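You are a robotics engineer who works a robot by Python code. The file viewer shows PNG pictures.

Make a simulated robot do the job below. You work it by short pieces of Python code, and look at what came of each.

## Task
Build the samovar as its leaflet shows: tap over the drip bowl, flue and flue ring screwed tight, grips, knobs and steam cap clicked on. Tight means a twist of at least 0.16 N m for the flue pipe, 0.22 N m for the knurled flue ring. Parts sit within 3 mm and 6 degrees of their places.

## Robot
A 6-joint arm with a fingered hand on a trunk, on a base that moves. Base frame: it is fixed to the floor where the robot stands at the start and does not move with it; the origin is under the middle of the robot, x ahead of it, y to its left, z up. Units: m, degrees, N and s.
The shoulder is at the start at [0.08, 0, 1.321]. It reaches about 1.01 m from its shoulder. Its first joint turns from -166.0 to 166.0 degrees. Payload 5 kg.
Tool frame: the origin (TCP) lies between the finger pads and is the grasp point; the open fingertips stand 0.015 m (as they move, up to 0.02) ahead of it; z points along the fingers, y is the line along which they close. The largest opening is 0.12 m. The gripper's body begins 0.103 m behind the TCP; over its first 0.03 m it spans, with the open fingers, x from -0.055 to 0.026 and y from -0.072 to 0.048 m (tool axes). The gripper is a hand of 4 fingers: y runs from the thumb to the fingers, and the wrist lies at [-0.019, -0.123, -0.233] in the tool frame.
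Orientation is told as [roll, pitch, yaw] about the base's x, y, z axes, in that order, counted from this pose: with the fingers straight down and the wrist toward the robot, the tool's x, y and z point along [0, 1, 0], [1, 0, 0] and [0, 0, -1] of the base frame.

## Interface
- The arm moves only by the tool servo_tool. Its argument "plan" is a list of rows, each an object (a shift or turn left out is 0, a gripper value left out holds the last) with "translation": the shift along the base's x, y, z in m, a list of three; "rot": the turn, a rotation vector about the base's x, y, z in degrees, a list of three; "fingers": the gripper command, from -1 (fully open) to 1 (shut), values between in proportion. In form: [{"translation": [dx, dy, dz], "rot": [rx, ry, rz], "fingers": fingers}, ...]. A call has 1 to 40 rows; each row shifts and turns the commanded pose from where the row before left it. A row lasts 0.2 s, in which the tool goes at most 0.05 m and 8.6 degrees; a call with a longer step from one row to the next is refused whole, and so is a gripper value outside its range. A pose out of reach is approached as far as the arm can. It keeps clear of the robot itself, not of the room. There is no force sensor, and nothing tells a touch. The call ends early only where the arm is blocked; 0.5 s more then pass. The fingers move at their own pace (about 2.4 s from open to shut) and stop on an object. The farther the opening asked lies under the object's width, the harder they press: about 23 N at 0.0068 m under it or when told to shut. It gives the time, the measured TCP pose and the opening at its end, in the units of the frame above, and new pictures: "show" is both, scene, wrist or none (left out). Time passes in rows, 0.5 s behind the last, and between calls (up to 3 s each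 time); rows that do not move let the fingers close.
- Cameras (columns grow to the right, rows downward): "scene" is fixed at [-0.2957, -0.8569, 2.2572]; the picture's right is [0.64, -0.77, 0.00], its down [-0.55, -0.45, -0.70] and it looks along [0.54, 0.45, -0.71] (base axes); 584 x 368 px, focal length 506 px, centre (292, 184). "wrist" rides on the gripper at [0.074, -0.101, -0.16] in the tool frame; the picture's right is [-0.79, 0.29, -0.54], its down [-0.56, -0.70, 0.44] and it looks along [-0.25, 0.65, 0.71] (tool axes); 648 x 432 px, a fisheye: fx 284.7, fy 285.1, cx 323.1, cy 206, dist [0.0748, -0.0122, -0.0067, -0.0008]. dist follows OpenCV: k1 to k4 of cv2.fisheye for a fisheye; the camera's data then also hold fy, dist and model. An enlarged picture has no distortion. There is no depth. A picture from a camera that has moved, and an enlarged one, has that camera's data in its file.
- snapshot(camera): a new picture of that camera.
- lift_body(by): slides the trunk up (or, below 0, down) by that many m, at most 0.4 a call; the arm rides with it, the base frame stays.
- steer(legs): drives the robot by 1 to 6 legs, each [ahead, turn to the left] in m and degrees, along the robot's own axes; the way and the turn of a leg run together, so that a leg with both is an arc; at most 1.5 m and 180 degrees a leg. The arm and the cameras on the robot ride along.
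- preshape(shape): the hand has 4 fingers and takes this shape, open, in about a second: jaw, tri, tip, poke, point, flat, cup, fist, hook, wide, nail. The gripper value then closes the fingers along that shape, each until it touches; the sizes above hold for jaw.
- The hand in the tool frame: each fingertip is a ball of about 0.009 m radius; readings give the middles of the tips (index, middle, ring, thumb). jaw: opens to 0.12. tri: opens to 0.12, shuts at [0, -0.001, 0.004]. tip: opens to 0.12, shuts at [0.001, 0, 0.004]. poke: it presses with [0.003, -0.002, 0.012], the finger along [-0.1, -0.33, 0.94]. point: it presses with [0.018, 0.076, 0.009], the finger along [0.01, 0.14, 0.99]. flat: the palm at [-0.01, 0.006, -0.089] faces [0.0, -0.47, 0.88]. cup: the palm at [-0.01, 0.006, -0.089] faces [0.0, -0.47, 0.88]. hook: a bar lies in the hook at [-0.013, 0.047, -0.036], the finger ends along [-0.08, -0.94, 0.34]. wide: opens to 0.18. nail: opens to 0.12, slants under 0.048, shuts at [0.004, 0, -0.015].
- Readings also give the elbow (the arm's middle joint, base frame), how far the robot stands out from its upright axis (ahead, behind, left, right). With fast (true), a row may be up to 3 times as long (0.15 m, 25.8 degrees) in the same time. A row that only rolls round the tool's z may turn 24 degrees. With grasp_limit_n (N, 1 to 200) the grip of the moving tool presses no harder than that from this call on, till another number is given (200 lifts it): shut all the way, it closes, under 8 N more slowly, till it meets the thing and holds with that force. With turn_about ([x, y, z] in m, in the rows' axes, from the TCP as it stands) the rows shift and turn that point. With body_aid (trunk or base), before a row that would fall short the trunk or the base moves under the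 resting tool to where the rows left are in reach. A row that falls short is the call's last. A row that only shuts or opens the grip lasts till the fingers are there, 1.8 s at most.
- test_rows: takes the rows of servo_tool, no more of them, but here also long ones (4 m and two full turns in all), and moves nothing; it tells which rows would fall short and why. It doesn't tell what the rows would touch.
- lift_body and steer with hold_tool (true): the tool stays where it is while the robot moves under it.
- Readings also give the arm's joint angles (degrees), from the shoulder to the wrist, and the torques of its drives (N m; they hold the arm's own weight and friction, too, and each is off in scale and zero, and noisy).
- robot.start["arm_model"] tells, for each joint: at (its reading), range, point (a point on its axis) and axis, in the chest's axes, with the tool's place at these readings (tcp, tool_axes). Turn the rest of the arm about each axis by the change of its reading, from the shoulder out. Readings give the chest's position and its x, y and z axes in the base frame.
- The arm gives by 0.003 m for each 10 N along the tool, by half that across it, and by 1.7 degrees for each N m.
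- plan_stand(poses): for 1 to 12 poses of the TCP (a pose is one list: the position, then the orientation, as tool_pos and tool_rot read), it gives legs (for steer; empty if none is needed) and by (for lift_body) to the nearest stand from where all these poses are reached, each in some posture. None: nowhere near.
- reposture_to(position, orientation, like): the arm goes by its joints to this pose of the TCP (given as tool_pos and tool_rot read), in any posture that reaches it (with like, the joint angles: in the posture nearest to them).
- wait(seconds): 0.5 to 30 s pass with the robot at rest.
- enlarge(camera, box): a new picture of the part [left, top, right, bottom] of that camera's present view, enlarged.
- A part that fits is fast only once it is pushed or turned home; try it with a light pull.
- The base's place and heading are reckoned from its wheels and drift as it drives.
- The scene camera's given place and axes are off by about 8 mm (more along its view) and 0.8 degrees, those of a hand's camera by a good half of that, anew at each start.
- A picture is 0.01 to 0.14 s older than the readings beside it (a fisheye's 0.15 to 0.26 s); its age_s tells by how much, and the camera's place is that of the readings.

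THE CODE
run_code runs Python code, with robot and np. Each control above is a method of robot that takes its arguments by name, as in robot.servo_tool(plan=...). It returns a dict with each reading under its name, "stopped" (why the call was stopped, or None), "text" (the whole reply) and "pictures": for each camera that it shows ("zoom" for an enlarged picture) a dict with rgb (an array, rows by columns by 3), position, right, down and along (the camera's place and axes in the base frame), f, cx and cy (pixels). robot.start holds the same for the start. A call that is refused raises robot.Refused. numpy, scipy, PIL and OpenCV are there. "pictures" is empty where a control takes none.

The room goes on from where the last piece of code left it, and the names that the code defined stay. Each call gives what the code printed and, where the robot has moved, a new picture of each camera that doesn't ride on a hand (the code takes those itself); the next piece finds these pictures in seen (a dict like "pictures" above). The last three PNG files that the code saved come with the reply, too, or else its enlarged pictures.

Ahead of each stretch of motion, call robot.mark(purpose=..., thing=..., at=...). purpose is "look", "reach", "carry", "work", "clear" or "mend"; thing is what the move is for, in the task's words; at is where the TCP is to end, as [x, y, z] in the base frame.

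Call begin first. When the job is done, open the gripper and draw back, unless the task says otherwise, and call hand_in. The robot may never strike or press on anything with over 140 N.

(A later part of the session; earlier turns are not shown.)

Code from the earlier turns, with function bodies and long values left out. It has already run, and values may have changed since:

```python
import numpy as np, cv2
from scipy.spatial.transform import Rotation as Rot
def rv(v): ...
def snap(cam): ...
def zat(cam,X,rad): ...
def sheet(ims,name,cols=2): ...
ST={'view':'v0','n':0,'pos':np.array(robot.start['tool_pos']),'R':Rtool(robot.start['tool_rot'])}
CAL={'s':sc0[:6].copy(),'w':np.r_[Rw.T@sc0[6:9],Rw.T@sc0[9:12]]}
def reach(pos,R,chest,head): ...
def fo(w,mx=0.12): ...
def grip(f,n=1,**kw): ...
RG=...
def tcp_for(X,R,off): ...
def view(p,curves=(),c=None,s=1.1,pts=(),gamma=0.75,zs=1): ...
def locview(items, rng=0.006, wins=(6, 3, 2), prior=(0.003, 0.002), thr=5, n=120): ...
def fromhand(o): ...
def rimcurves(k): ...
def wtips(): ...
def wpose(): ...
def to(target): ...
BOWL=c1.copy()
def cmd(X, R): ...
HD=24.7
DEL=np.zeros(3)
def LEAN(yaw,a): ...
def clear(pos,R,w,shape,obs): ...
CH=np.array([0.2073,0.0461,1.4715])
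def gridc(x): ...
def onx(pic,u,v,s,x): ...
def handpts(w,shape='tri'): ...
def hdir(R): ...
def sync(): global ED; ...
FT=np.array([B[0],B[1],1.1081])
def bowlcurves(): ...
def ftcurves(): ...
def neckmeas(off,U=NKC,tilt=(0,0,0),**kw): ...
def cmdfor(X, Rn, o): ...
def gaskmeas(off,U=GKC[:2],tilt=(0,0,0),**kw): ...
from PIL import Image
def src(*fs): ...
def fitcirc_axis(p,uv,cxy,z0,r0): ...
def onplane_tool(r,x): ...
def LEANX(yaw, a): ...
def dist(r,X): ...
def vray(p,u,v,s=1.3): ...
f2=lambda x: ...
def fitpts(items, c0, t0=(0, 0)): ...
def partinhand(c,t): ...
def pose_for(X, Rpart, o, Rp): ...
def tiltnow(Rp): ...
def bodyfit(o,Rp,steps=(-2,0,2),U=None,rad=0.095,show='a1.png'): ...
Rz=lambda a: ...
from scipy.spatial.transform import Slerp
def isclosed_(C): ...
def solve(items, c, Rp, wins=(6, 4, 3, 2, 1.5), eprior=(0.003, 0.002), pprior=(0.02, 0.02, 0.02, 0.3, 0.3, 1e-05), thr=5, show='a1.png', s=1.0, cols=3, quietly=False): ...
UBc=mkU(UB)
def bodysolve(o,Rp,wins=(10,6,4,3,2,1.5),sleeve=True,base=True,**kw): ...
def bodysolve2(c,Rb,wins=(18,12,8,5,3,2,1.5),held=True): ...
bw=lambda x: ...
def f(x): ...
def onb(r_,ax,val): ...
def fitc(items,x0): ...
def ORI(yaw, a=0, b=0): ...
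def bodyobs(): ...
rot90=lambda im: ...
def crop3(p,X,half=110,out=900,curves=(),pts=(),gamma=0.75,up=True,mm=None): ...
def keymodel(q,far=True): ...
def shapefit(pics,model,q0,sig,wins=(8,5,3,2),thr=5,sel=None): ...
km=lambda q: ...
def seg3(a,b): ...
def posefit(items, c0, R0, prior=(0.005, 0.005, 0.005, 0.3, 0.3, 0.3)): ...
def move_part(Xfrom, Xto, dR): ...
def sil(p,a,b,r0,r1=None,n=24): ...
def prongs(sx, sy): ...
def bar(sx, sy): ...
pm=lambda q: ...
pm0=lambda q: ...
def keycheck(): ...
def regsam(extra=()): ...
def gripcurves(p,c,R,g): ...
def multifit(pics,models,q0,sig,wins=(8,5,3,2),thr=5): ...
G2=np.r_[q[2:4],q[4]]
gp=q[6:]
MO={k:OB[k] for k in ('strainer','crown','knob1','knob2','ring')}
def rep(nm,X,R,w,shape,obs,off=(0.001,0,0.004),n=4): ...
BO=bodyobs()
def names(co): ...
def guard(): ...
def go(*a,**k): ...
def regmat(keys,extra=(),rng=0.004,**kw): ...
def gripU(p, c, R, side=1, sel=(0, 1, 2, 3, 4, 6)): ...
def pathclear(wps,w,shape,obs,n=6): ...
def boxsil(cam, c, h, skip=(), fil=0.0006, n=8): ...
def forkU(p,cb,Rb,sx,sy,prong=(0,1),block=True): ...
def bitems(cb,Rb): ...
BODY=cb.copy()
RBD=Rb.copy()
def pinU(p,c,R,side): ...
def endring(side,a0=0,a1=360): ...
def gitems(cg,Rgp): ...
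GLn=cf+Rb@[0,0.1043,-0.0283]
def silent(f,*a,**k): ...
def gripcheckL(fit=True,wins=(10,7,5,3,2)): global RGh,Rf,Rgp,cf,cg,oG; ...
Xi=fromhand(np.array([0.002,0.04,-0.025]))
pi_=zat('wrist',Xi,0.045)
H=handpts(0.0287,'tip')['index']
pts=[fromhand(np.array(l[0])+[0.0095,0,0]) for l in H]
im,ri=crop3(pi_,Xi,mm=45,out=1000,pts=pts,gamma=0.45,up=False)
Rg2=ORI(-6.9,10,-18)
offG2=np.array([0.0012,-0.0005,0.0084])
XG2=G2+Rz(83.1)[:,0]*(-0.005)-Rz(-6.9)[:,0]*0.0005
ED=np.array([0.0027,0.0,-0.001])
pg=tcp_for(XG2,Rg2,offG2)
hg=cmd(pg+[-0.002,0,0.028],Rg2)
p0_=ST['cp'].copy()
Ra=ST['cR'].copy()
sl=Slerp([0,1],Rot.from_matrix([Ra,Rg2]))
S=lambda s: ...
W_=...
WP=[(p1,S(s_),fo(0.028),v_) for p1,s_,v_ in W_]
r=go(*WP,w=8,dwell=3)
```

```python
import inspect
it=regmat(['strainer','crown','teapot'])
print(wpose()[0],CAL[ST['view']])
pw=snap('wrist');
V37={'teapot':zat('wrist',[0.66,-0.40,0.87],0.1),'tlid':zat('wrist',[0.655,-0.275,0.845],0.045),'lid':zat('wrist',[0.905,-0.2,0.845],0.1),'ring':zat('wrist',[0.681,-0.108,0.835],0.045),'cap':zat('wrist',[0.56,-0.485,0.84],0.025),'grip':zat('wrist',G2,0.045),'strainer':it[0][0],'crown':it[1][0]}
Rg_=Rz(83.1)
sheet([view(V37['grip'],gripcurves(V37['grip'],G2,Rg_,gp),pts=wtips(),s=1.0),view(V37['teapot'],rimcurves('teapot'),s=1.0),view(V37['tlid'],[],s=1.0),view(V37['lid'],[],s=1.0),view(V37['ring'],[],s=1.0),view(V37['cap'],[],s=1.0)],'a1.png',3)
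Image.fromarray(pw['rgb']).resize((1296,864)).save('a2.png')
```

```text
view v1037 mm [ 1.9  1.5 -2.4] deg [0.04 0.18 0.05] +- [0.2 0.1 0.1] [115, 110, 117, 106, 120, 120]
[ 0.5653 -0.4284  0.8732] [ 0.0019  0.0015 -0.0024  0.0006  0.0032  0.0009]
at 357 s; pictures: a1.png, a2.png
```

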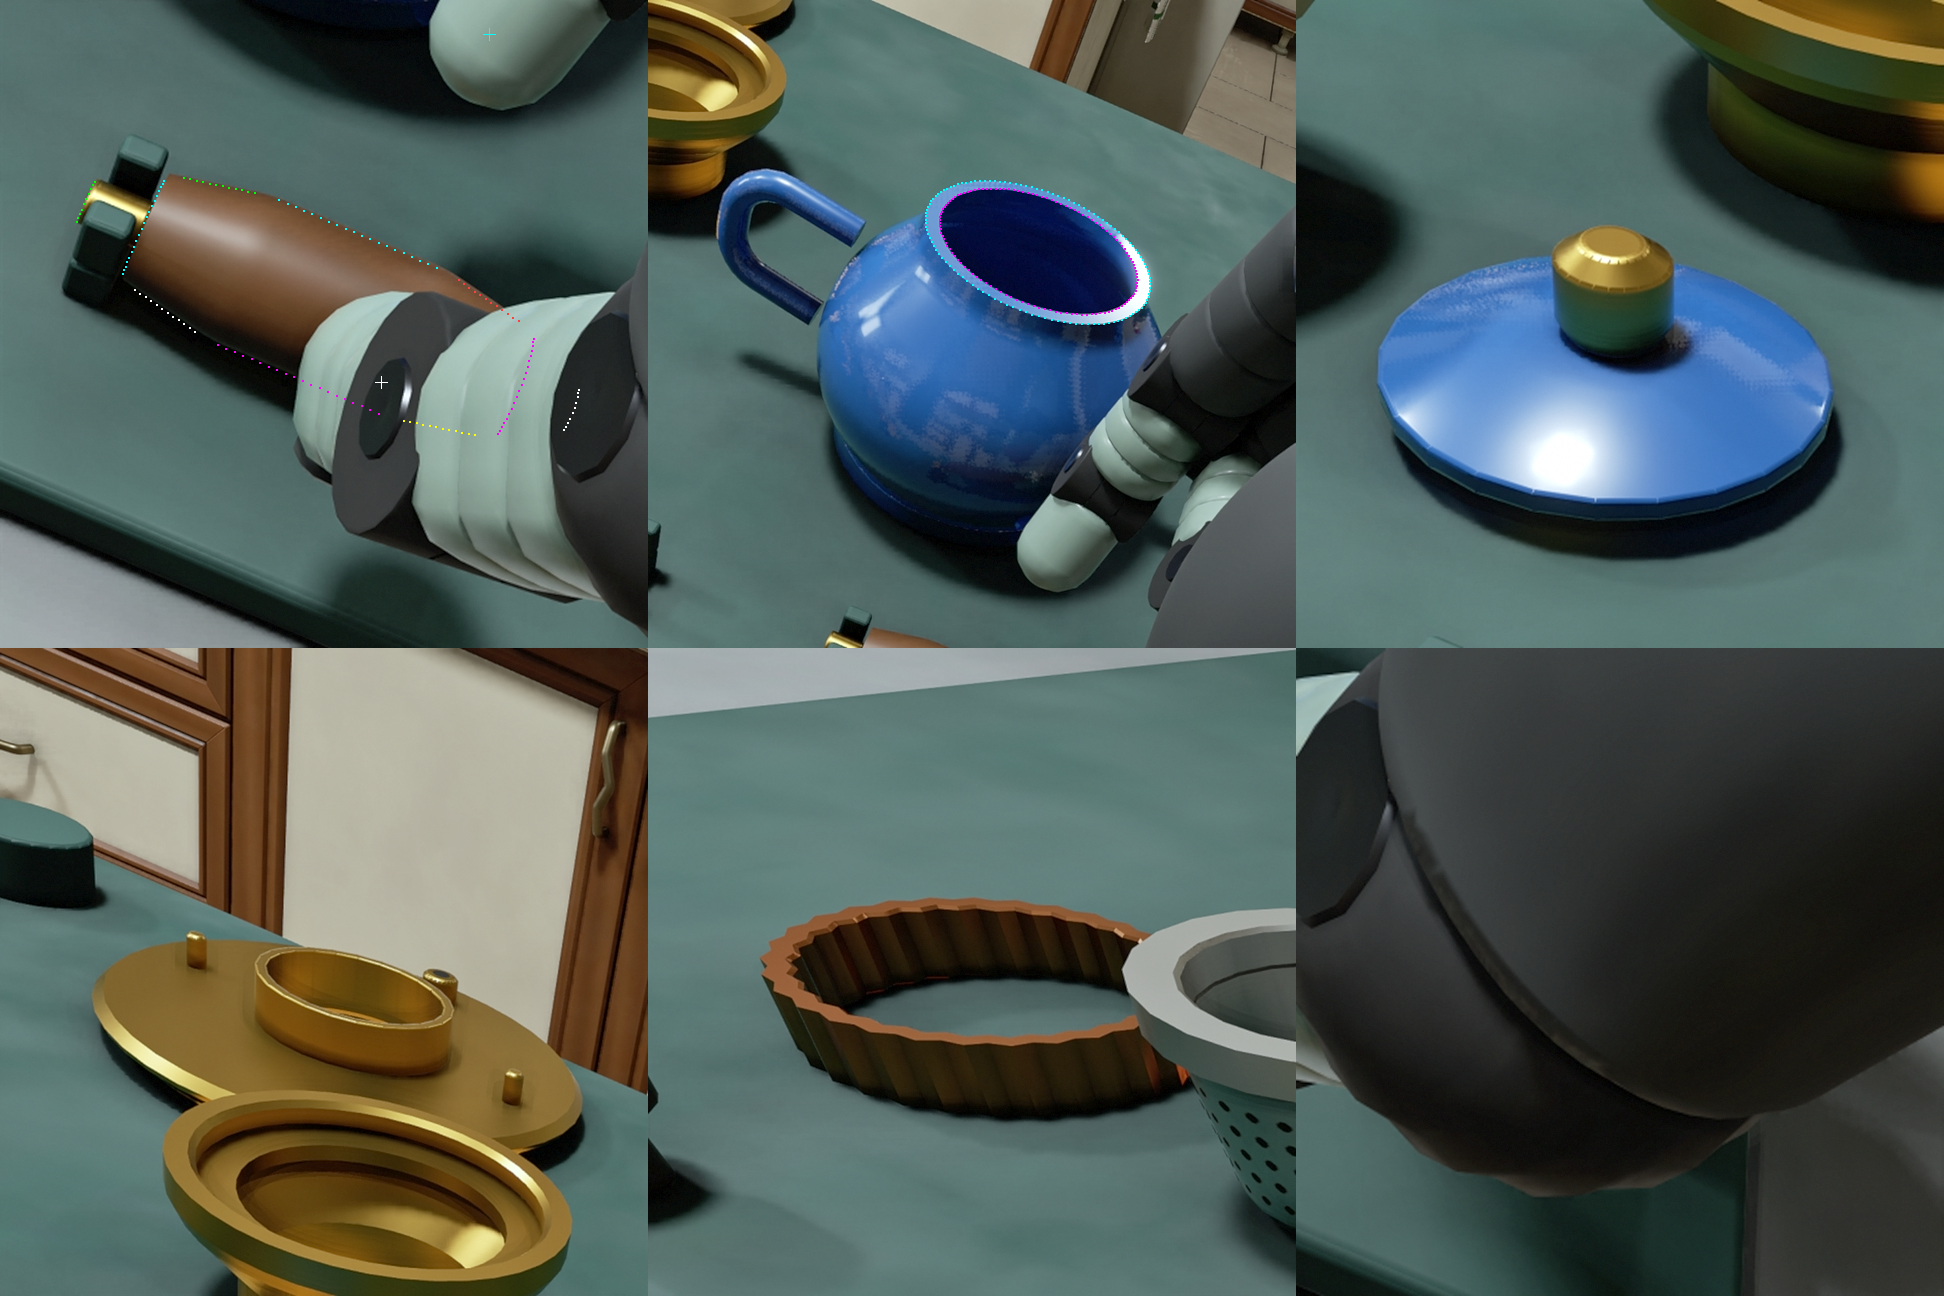

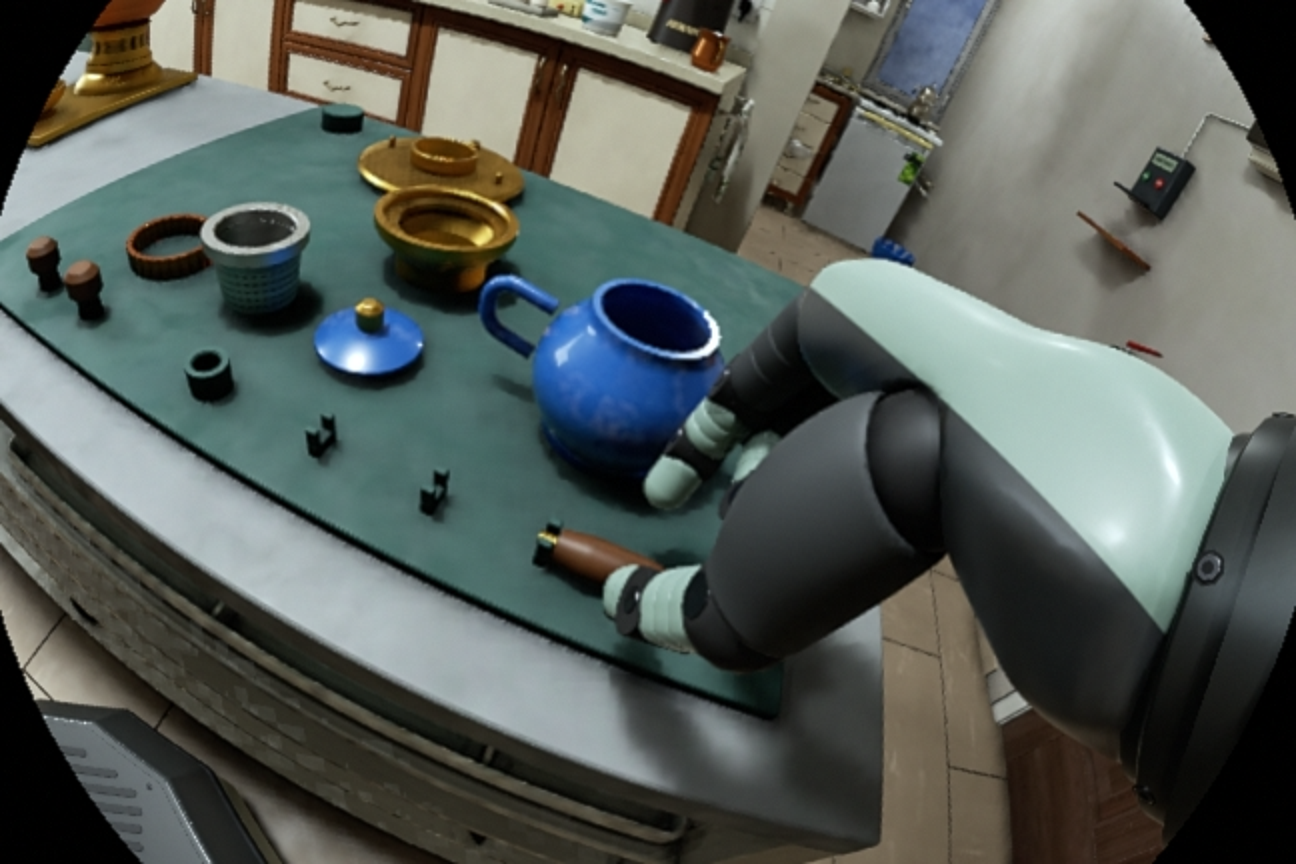

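```python
sync()
print(XG2,pg,tcp_for(XG2,Rg2,offG2),wpose()[0],np.degrees(Rot.from_matrix(wpose()[1]@Rg2.T).as_rotvec()))
print(ST['r']['fingertips'])
print(wtips())
print(clear(pg,Rg2,0.0286,'tip',MO)[:6])
print(np.linalg.norm(pg-wpose()[0]),Rg2)
```

```text
ED [ 2.8  2.2 -0.5]
[ 0.5685 -0.4269  0.8372] [ 0.5672 -0.4305  0.8448] [ 0.5672 -0.4305  0.8448] [ 0.5653 -0.4284  0.8732] [ 0.2242 -0.1987 -0.0821]
[[0.0009, 0.0228, 0.0049], [-0.0109, -0.0044, -0.0559], [-0.0328, -0.0082, -0.0662], [0.0003, -0.0239, 0.003]]
[[ 0.5887 -0.4289  0.8729]
 [ 0.5489 -0.4544  0.9213]
 [ 0.5418 -0.4778  0.9235]
 [ 0.5426 -0.4244  0.8663]]
[(('thumb', 'mat'), 2), (('index', 'tp1'), 6), (('index', 'tp2'), 6), (('index', 'tp3'), 9), (('index', 'mat'), 9), (('index', 'tp4'), 12)]
0.028581679400049746 [[ 0.061   0.9777  0.2011]
 [ 0.9506 -0.1183  0.2869]
 [ 0.3043  0.1736 -0.9366]]
at 357 s; pictures: none, as the robot has not moved
```

```python
robot.mark(purpose='reach',thing='wooden grip',at=[float(x) for x in pg])
r=go((to(pg+[0,0,0.0006]),ST['cR'],None),v=0.012,dwell=2)
it=regmat(['strainer','crown','teapot'])
print((wpose()[0]-pg)*1e3);print(wtips()[[0,3]])
tp_=wtips()[[0,3]];print('tips in grip axes',((tp_-G2)@Rz(83.1)*1e3).round(1))
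pz=zat('wrist',G2,0.045)
sheet([view(pz,gripcurves(pz,G2,Rz(83.1),gp),pts=wtips(),s=1.3),view(it[2][0],it[2][1],s=1.3)],'a1.png',2)
```

```text
[v1038] t=358.0 pos [0.5647, -0.435, 0.8501] rot [18.2, -10.3, -7.2] open 0.0287 | dev mm [ 0.3 -2.4  4.2] deg [ 0.2 -0.3 -0.3] | q [103.4, 37.9, 0.0, 35.2, 51.3, -79.7, -79.9] tq [-0.35, 21.28, -0.63, 9.04, 1.58, -0.34, -0.03]  
view v1038 mm [ 2.5  1.  -2.7] deg [-0.03  0.06  0.02] +- [0.2 0.1 0.1] [118, 112, 115, 103, 120, 120]
[-0.0261 -2.1224  1.2154]
[[ 0.5905 -0.4331  0.8457]
 [ 0.5453 -0.4283  0.8393]]
tips in grip axes [[ -8.5 -22.1   8.5]
 [ -9.1  23.4   2.2]]
at 358 s; pictures: scene, a1.png
```

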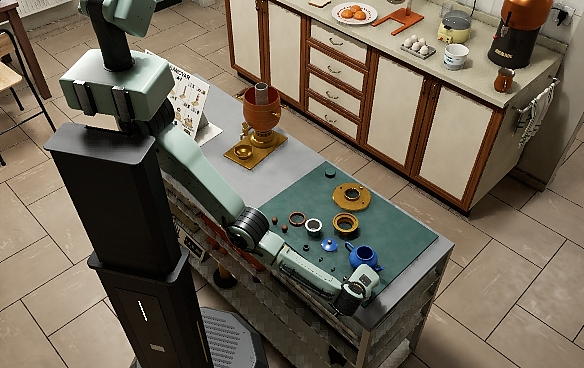

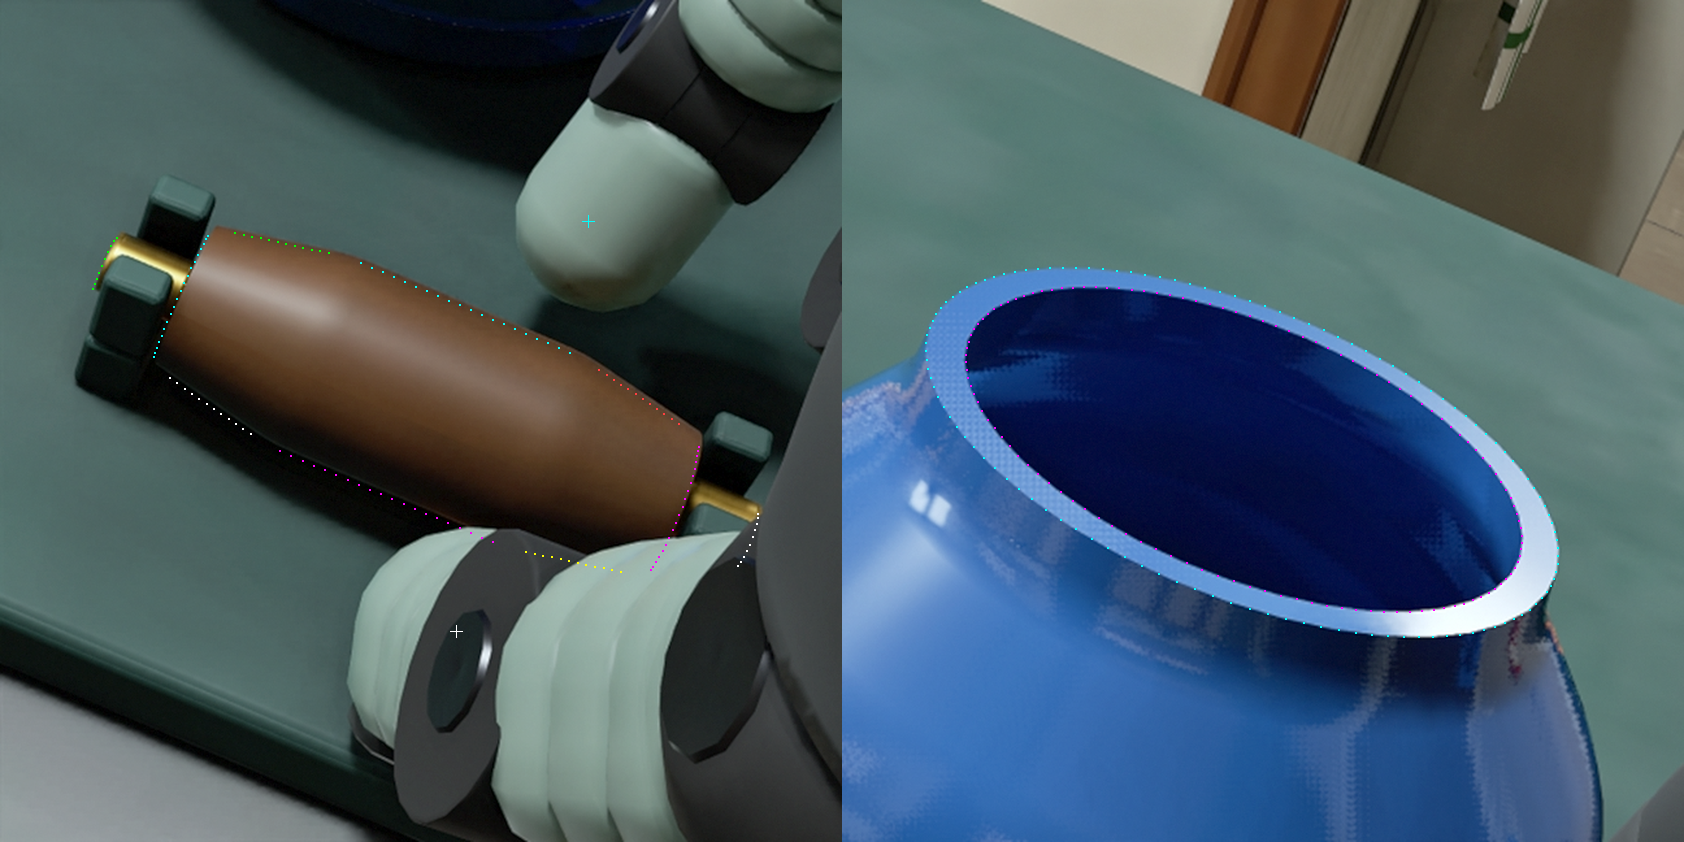

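```python
r=go((to(pg+[0,0,-0.0002]),ST['cR'],None),v=0.006,dwell=2)
it=regmat(['strainer','crown','teapot'])
tp_=wtips()[[0,3]];print((wpose()[0]-pg)*1e3,'tips in grip axes',((tp_-G2)@Rz(83.1)*1e3).round(1))
if np.linalg.norm(wpose()[0]-pg)<0.0016:
    r=grip(1,grasp_limit_n=7);print(r['fingertips'])
    r=grip(1,grasp_limit_n=12);print(r['fingertips'])
    it=regmat(['strainer','crown','teapot'])
    tp_=wtips()[[0,3]];print('tips in grip axes',((tp_-G2)@Rz(83.1)*1e3).round(1))
pz=zat('wrist',G2,0.045);psz=zat('scene',G2,0.06)
sheet([view(pz,gripcurves(pz,G2,Rz(83.1),gp),pts=wtips(),s=1.3),view(psz,gripcurves(psz,G2,Rz(83.1),gp),s=1.6)],'a1.png',2)
```

```text
[v1039] t=359.4 pos [0.5646, -0.4328, 0.8493] rot [18.0, -10.0, -7.2] open 0.0281 | dev mm [ 0.2 -2.3  4.8] deg [ 0.  -0.  -0.3] | q [103.3, 37.2, 0.0, 36.8, 51.0, -80.0, -79.2] tq [-1.37, 19.33, -1.85, 7.51, 1.3, -0.32, -0.08]  
view v1039 mm [ 2.6  1.5 -2.3] deg [-0.07  0.03  0.17] +- [0.2 0.1 0.1] [118, 111, 115, 109, 119, 119]
[-0.3483 -0.327   1.3915] tips in grip axes [[ -6.8 -21.6   8.6]
 [ -8.7  24.2   1.6]]
[v1040] t=360.9 pos [0.5646, -0.4308, 0.8468] rot [18.0, -10.0, -7.2] open 0.015 | dev mm [ 0.2 -0.3  2.3] deg [ 0.  -0.  -0.3] | q [103.3, 37.0, 0.0, 36.9, 51.0, -79.9, -79.2] tq [-0.47, 21.5, -1.1, 8.76, 1.4, -0.07, -0.18]  
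[[0.0025, 0.0167, 0.0054], [-0.0114, -0.0034, -0.057], [-0.0324, -0.0079, -0.0671], [0.0012, -0.016, 0.0028]]
[v1041] t=361.6 pos [0.5647, -0.4309, 0.8471] rot [18.1, -10.0, -7.1] open 0.013 | dev mm [ 0.3 -0.4  2.6] deg [ 0.1 -0.  -0.2] | q [103.3, 37.0, 0.0, 36.8, 51.1, -79.9, -79.3] tq [-0.15, 21.76, -1.03, 9.47, 1.53, -0.15, -0.08]  
[[0.0025, 0.0167, 0.0054], [-0.0107, -0.0042, -0.0656], [-0.0336, -0.0071, -0.0754], [0.0011, -0.0145, 0.003]]
view v1041 mm [ 2.7  0.5 -3. ] deg [-0.1   0.12  0.06] +- [0.2 0.1 0.1] [118, 108, 116, 108, 119, 116]
tips in grip axes [[ -3.9 -15.6   5.6]
 [ -5.9  15.5   2.1]]
at 362 s; pictures: scene
```

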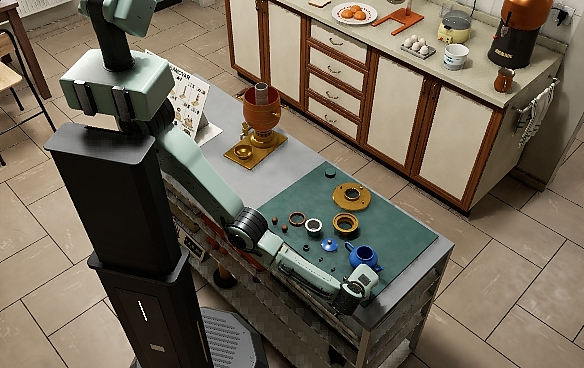

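View /tmp/a1.png

```text
The path /tmp/a1.png does not exist. Please provide a valid path.
```

```python
import os;print(os.getcwd(),[ (f,os.path.getmtime(f)) for f in os.listdir('.') if f.endswith('.png')][:10])
pz=zat('wrist',G2,0.045);psz=zat('scene',G2,0.06)
sheet([view(pz,gripcurves(pz,G2,Rz(83.1),gp),pts=wtips(),s=1.3),view(psz,gripcurves(psz,G2,Rz(83.1),gp),s=1.6)],'a3.png',2)
```

```text
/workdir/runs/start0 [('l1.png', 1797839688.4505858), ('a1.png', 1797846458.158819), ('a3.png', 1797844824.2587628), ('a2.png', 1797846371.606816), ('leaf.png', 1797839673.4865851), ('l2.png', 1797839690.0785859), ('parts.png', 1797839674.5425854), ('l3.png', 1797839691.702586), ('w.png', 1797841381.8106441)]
at 362 s; pictures: none, as the robot has not moved
```

```python
sheet([view(pz,gripcurves(pz,G2,Rz(83.1),gp),pts=wtips(),s=1.3),view(psz,gripcurves(psz,G2,Rz(83.1),gp),s=1.3)],'a3.png',2)
print(Image.open('a3.png').size)
```

```text
(1684, 842)
at 362 s; pictures: a3.png
```

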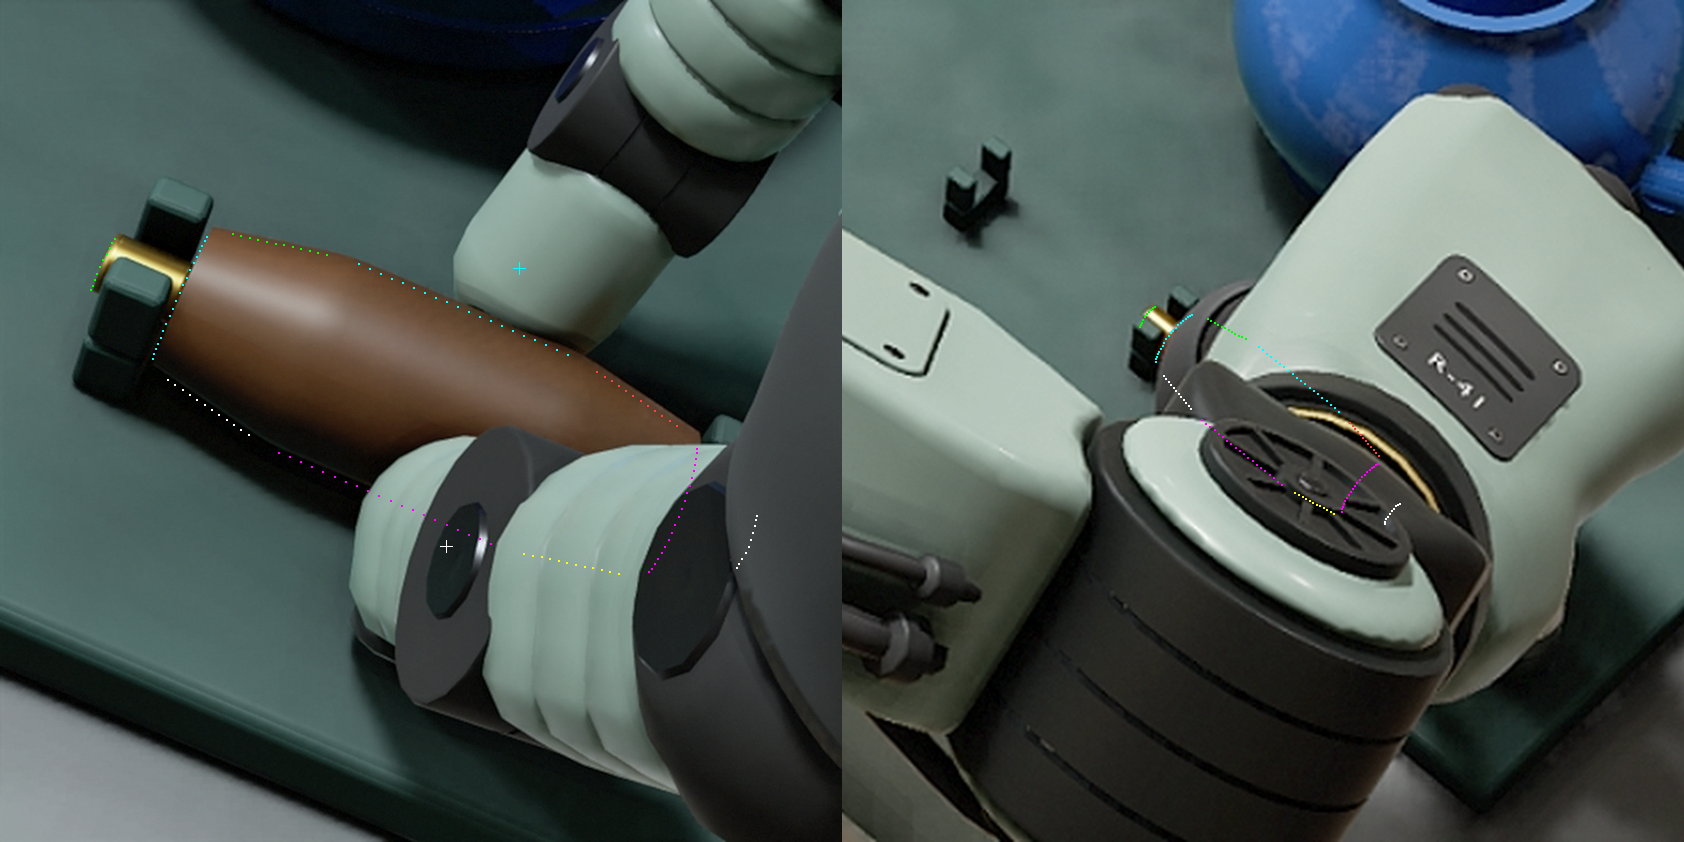

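```python
cg,Rgp=solve([(pz,gripU(pz,G2,Rz(83.1),side=1,sel=(0,2,3,6))+pinU(pz,G2,Rz(83.1),1),[])],G2,Rz(83.1),wins=(6,4,3,2),eprior=(1e-6,1e-6),pprior=(0.0005,0.0005,0.0003,1e-5,0.01,0.01),show=None)
print((cg-G2)*1e3,np.degrees(Rot.from_matrix(Rgp@Rz(83.1).T).as_rotvec()))
p_,R_=wpose();oG=R_.T@(cg-p_);RGh=R_.T@Rgp;print(oG,RGh[:,0])
GR=BODY+RBD@[0,-0.1043,-0.0293];print(GR,RBD[:,0])
# tool orientation that lays the grip along the body's x
def Rfor(a):
    Rt=ORI(-88,a,-18);ax=Rt@RGh[:,0];t=RBD[:,0];v=np.cross(ax,t);return rv(v/np.linalg.norm(v)*np.arcsin(np.linalg.norm(v)))@Rt
for a in (-24,-28,-32,-36,-40):
    Rt=Rfor(a);pos=GR-Rt@oG;q,e=reach(pos,Rt,CH,HD);print(a,pos.round(4),q.round(0),round(e,4),clear(pos,Rt,0.013,'tip',BO)[:4],clear(pos,Rt,0.027,'tip',BO)[:3])
    tp_=pos+np.array(ST['r']['fingertips'])[[0,3]]@Rt.T;print('   tips',((tp_-GR)@RBD*1e3).round(1).tolist())
```

```text
c [ 0.57   -0.4222  0.8374] tilt [ 0.   -0.02] hd 83.57 +- [0.2 0.  0.2] [0.   0.56 0.13] | e [ 2.7  0.5 -3. ] [-0.1   0.12  0.06] [20, 12, 12, 17, 24, 8, 0]
[ 0.4197 -0.1668  0.1996] [ 0.     -0.0223  0.4701]
[0.0052 0.0009 0.0092] [ 0.9512 -0.0098  0.3084]
[0.9532 0.1897 1.0339] [ 0.999   0.0446 -0.0017]
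-24 [0.9455 0.1873 1.0408] [  12.   36.    0.   82.  -17. -105.  104.] 0.0 [(('thumb', 'b2'), 7), (('thumb', 'b1'), 8), (('thumb', 'b3'), 9), (('thumb', 'b0'), 10)] [(('thumb', 'b2'), 1), (('thumb', 'b1'), 2), (('thumb', 'b0'), 3)]
   tips [[-3.9, -15.5, -3.9], [-5.7, 12.2, 10.5]]
-28 [0.9456 0.1868 1.0406] [  14.   36.    0.   82.  -13. -105.  104.] 0.0 [(('thumb', 'b2'), 8), (('thumb', 'b1'), 9), (('thumb', 'b3'), 10), (('thumb', 'b0'), 10)] [(('thumb', 'b2'), 3), (('thumb', 'b1'), 3), (('thumb', 'b0'), 4)]
   tips [[-3.9, -15.2, -5.0], [-5.7, 11.4, 11.3]]
-32 [0.9456 0.1863 1.0404] [  16.   35.    0.   83.   -8. -105.  104.] 0.0 [(('thumb', 'b2'), 9), (('thumb', 'b1'), 10), (('thumb', 'b3'), 11), (('thumb', 'b0'), 11)] [(('thumb', 'b1'), 4), (('thumb', 'b2'), 4), (('thumb', 'b0'), 5)]
   tips [[-3.9, -14.8, -6.1], [-5.7, 10.6, 12.1]]
-36 [0.9456 0.1859 1.0402] [  17.   35.    0.   83.   -4. -105.  105.] 0.0 [(('thumb', 'b2'), 10), (('thumb', 'b1'), 11), (('thumb', 'b0'), 12), (('thumb', 'f-1-198'), 12)] [(('thumb', 'b1'), 5), (('thumb', 'b2'), 6), (('thumb', 'b0'), 7)]
   tips [[-3.9, -14.4, -7.1], [-5.7, 9.8, 12.8]]
-40 [0.9456 0.1855 1.0399] [  19.   35.    0.   83.    1. -104.  105.] 0.0 [(('thumb', 'b2'), 11), (('thumb', 'b1'), 12), (('thumb', 'f-1-198'), 12), (('thumb', 'b0'), 13)] [(('thumb', 'b1'), 6), (('thumb', 'b2'), 7), (('thumb', 'b0'), 8)]
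   tips [[-3.9, -13.9, -8.1], [-5.7, 8.8, 13.4]]
at 362 s; pictures: none, as the robot has not moved
```

```python
Rt=Rfor(-33);EDs=np.array([0.002,0.004,-0.003])
ph=GR+[0,0,0.018]-Rt@oG-EDs-Rt@DEL
Rc0=ST['cR'].copy();sl=Slerp([0,1],Rot.from_matrix([Rc0,Rt]));Rs=lambda s:sl(s).as_matrix()
c0=ST['cp'].copy()
WP=[(c0+[0,0,0.012],Rc0,None,0.012),(c0+[0,0.003,0.05],Rc0,None,0.025),(np.array([0.60,-0.37,0.985]),Rs(0.12),None),(np.array([0.74,-0.12,1.07]),Rs(0.5),None),(np.array([0.89,0.10,1.10]),Rs(0.92),None),(ph+[-0.004,-0.012,0.022],Rt,None,0.025),(ph,Rt,None,0.012)]
pathclear(WP,0.013,'tip',{**MO,**BO})
```

```text
[ 0.564 -0.431  0.857] (('thumb', 'mat'), 5) q6 -82 q4 36 err 0.0
[ 0.564 -0.428  0.895] (('index', 'tp2'), 13) q6 -87 q4 43 err 0.0
[ 0.6   -0.37   0.985] (('index', 'tp6'), 26) q6 -95 q4 61 err 0.0
[ 0.74 -0.12  1.07] (('index', 'tp6'), 103) q6 -103 q4 97 err 0.0
[0.89 0.1  1.1 ] (('thumb', 'f-1-1110'), 86) q6 -115 q4 103 err 0.0034
[0.94  0.17  1.083] (('index', 'f-1-1110'), 33) q6 -115 q4 88 err 0.0008
[0.944 0.182 1.061] (('thumb', 'b0'), 14) q6 -111 q4 85 err 0.0
at 362 s; pictures: none, as the robot has not moved
```

```python
WP=[(c0+[0,0,0.012],Rc0,None,0.012),(c0+[0,0.003,0.05],Rc0,None,0.025),(np.array([0.60,-0.37,0.975]),Rs(0.12),None),(np.array([0.745,-0.13,1.03]),Rs(0.5),None),(np.array([0.90,0.09,1.068]),Rs(0.92),None),(ph+[-0.003,-0.016,0.012],Rt,None,0.025),(ph,Rt,None,0.012)]
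pathclear(WP,0.013,'tip',{**MO,**BO})
robot.mark(purpose='carry',thing='wooden grip',at=[float(x) for x in GR-Rt@oG])
r=go(*WP,dwell=3)
CAL[ST['view']]=np.r_[0.002,0.004,-0.003,0,0,0]
pw=snap('wrist');Image.fromarray(pw['rgb']).resize((1296,864)).save('a2.png')
print(r['fingertips'])
```

```text
[ 0.564 -0.431  0.857] (('thumb', 'mat'), 5) q6 -82 q4 36 err 0.0
[ 0.564 -0.428  0.895] (('index', 'tp2'), 13) q6 -87 q4 43 err 0.0
[ 0.6   -0.37   0.975] (('index', 'tp6'), 25) q6 -94 q4 61 err 0.0
[ 0.745 -0.13   1.03 ] (('index', 'th3'), 87) q6 -96 q4 95 err 0.0
[0.9   0.09  1.068] (('thumb', 'f-1-1110'), 73) q6 -111 q4 99 err 0.0
[0.941 0.166 1.073] (('index', 'f-1-1110'), 29) q6 -111 q4 87 err 0.0
[0.944 0.182 1.061] (('thumb', 'b0'), 14) q6 -110 q4 85 err 0.0
[v1042] t=368.2 pos [0.9444, 0.1837, 1.0637] rot [17.5, 33.2, -88.1] open 0.0126 | dev mm [0.8 1.4 2.4] deg [ 0.2 -0.   0.1] | q [16.2, 36.3, 0.0, 85.2, -6.8, -108.1, 103.7] tq [-0.41, 21.94, -0.46, 10.3, -0.09, 0.72, -0.12]  
[[0.0019, 0.016, 0.0048], [-0.0105, -0.0022, -0.0689], [-0.0329, -0.0046, -0.077], [0.0, -0.0147, 0.0036]]
at 368 s; pictures: scene, a2.png
```

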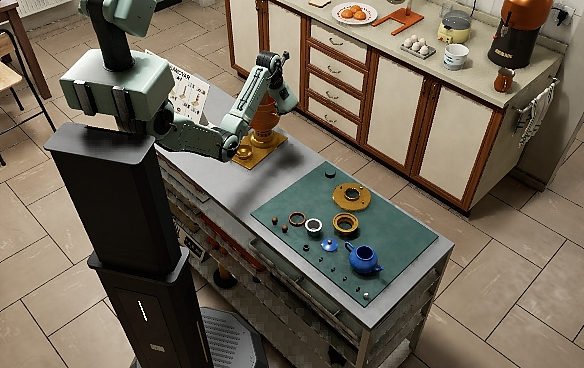

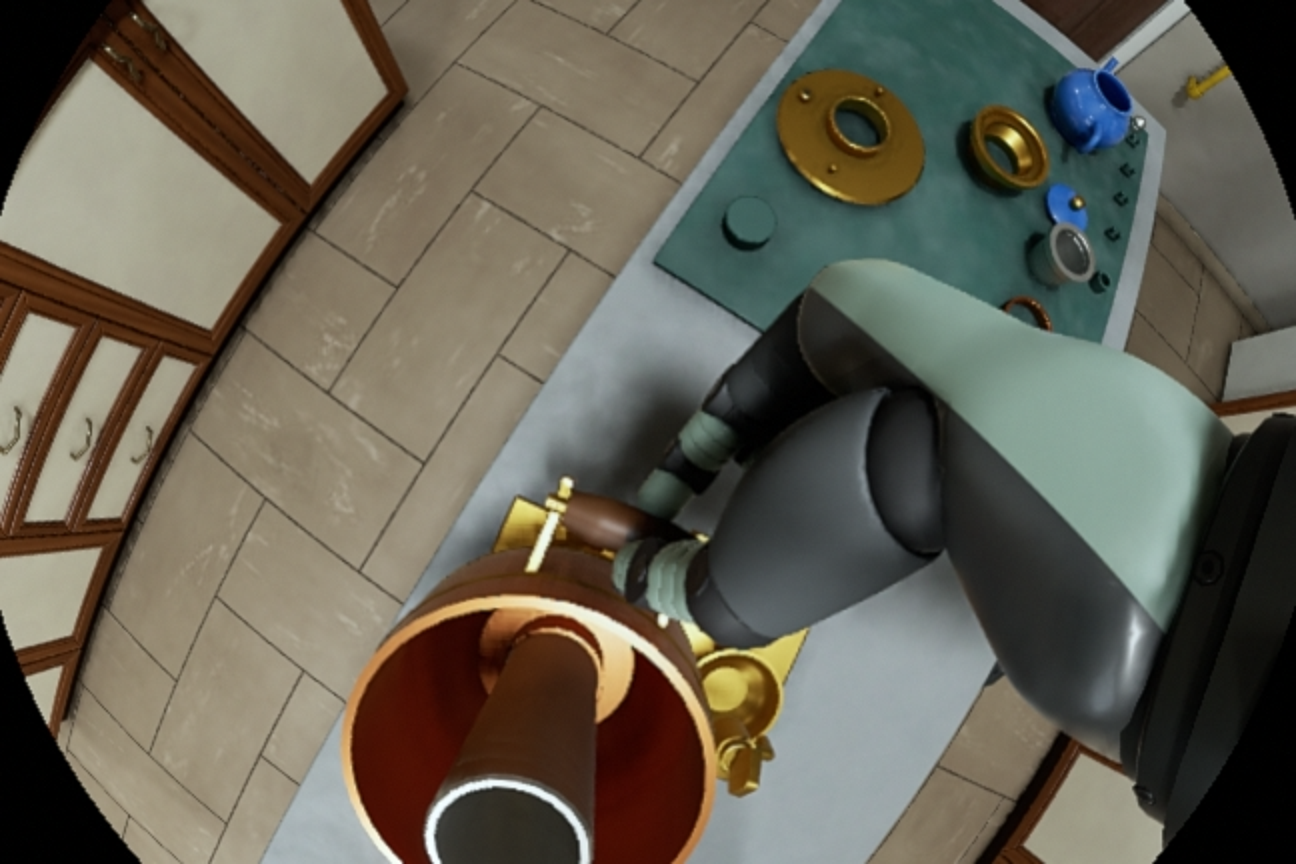

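```python
pF=zat('wrist',FT,0.035);pB=zat('wrist',BOWL,0.055);pC=zat('wrist',RG['crown'][:3],0.065)
locview([(pB,[bowlcurves()[1]]),(pF,ftcurves()),(pC,rimcurves('crown'))],rng=0.003)
V42={'lid':zat('wrist',[0.905,-0.2,0.84],0.095),'crown':pC,'teapot':zat('wrist',[0.66,-0.41,0.87],0.1),'cap':zat('wrist',[0.56,-0.485,0.84],0.04),'tlid':zat('wrist',[0.655,-0.275,0.845],0.045)}
pr=zat('wrist',BODY,0.09);psb=zat('scene',BODY,0.12);pf=zat('wrist',GR+[0.02,0,0.008],0.03);ps_=zat('scene',GR+[0,0,0.008],0.05)
cg=fromhand(oG);Rgp=wpose()[1]@RGh
sheet([view(pF,ftcurves(),s=1.0),view(pB,bowlcurves(),s=1.0),view(pr,[BODY+u@RBD.T for u in UBc[:2]],s=1.0),view(pf,[BODY+[0.00057,0,-0.0011]+u@RBD.T for u in forkU(pf,BODY,RBD,1,-1)]+gripcurves(pf,cg,Rgp,gp),s=1.0),view(ps_,[BODY+[0.00057,0,-0.0011]+u@RBD.T for u in forkU(ps_,BODY,RBD,1,-1)+forkU(ps_,BODY,RBD,-1,-1)]+gripcurves(ps_,cg,Rgp,gp),s=1.0),view(V42['lid'],[],s=1.0)],'a1.png',3)
```

```text
view v1042 mm [ 2.3  4.9 -3.9] deg [-0.06  0.11  0.12] +- [0.  0.1 0.2] [40, 67, 76, 120, 105]
at 368 s; pictures: a1.png
```

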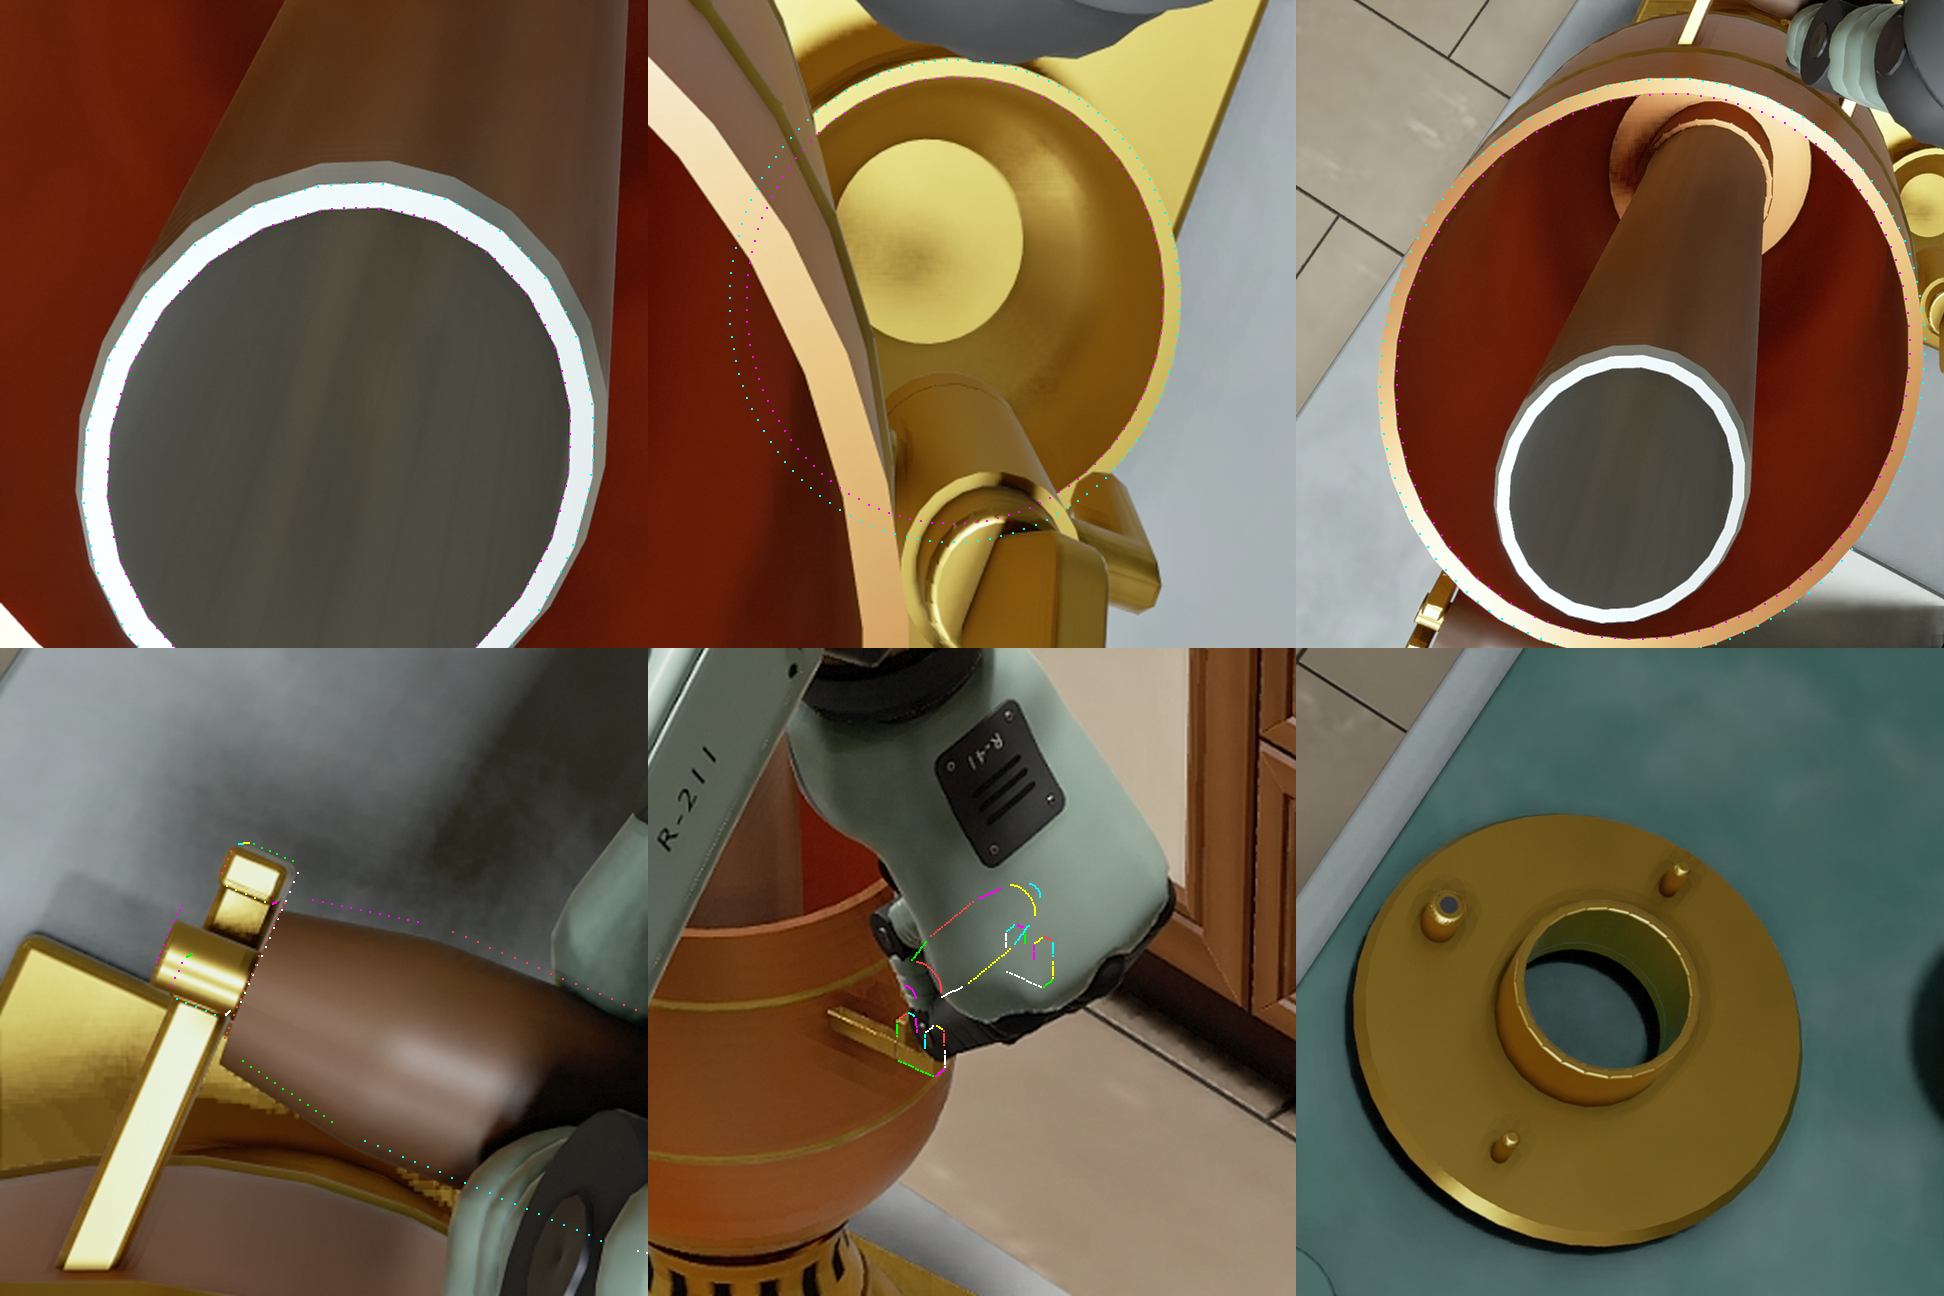

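```python
cf,Rf=BODY+[0.00057,0,-0.0011],RBD
pg_=zat('wrist',cg+[0.004,0,0],0.045);pn=zat('wrist',GR+[-0.029,0,0.008],0.025)
def gi(cg,Rgp):
    Lw=gripU(pg_,cg,Rgp,side=1,sel=(0,1,2,3));return Lw
L=gi(cg,Rgp)
cg1,Rg1=cg+[0,0.001,0],Rgp
sheet([view(pg_,[cg1+u@Rg1.T for u in gi(cg1,Rg1)+pinU(pg_,cg1,Rg1,1)+pinU(pg_,cg1,Rg1,-1)],s=1.5),view(pn,[cf+u@RBD.T for u in forkU(pn,BODY,RBD,-1,-1)]+gripcurves(pn,cg1,Rg1,gp),s=1.5)],'a1.png',2)
```

```text
at 368 s; pictures: a1.png
```

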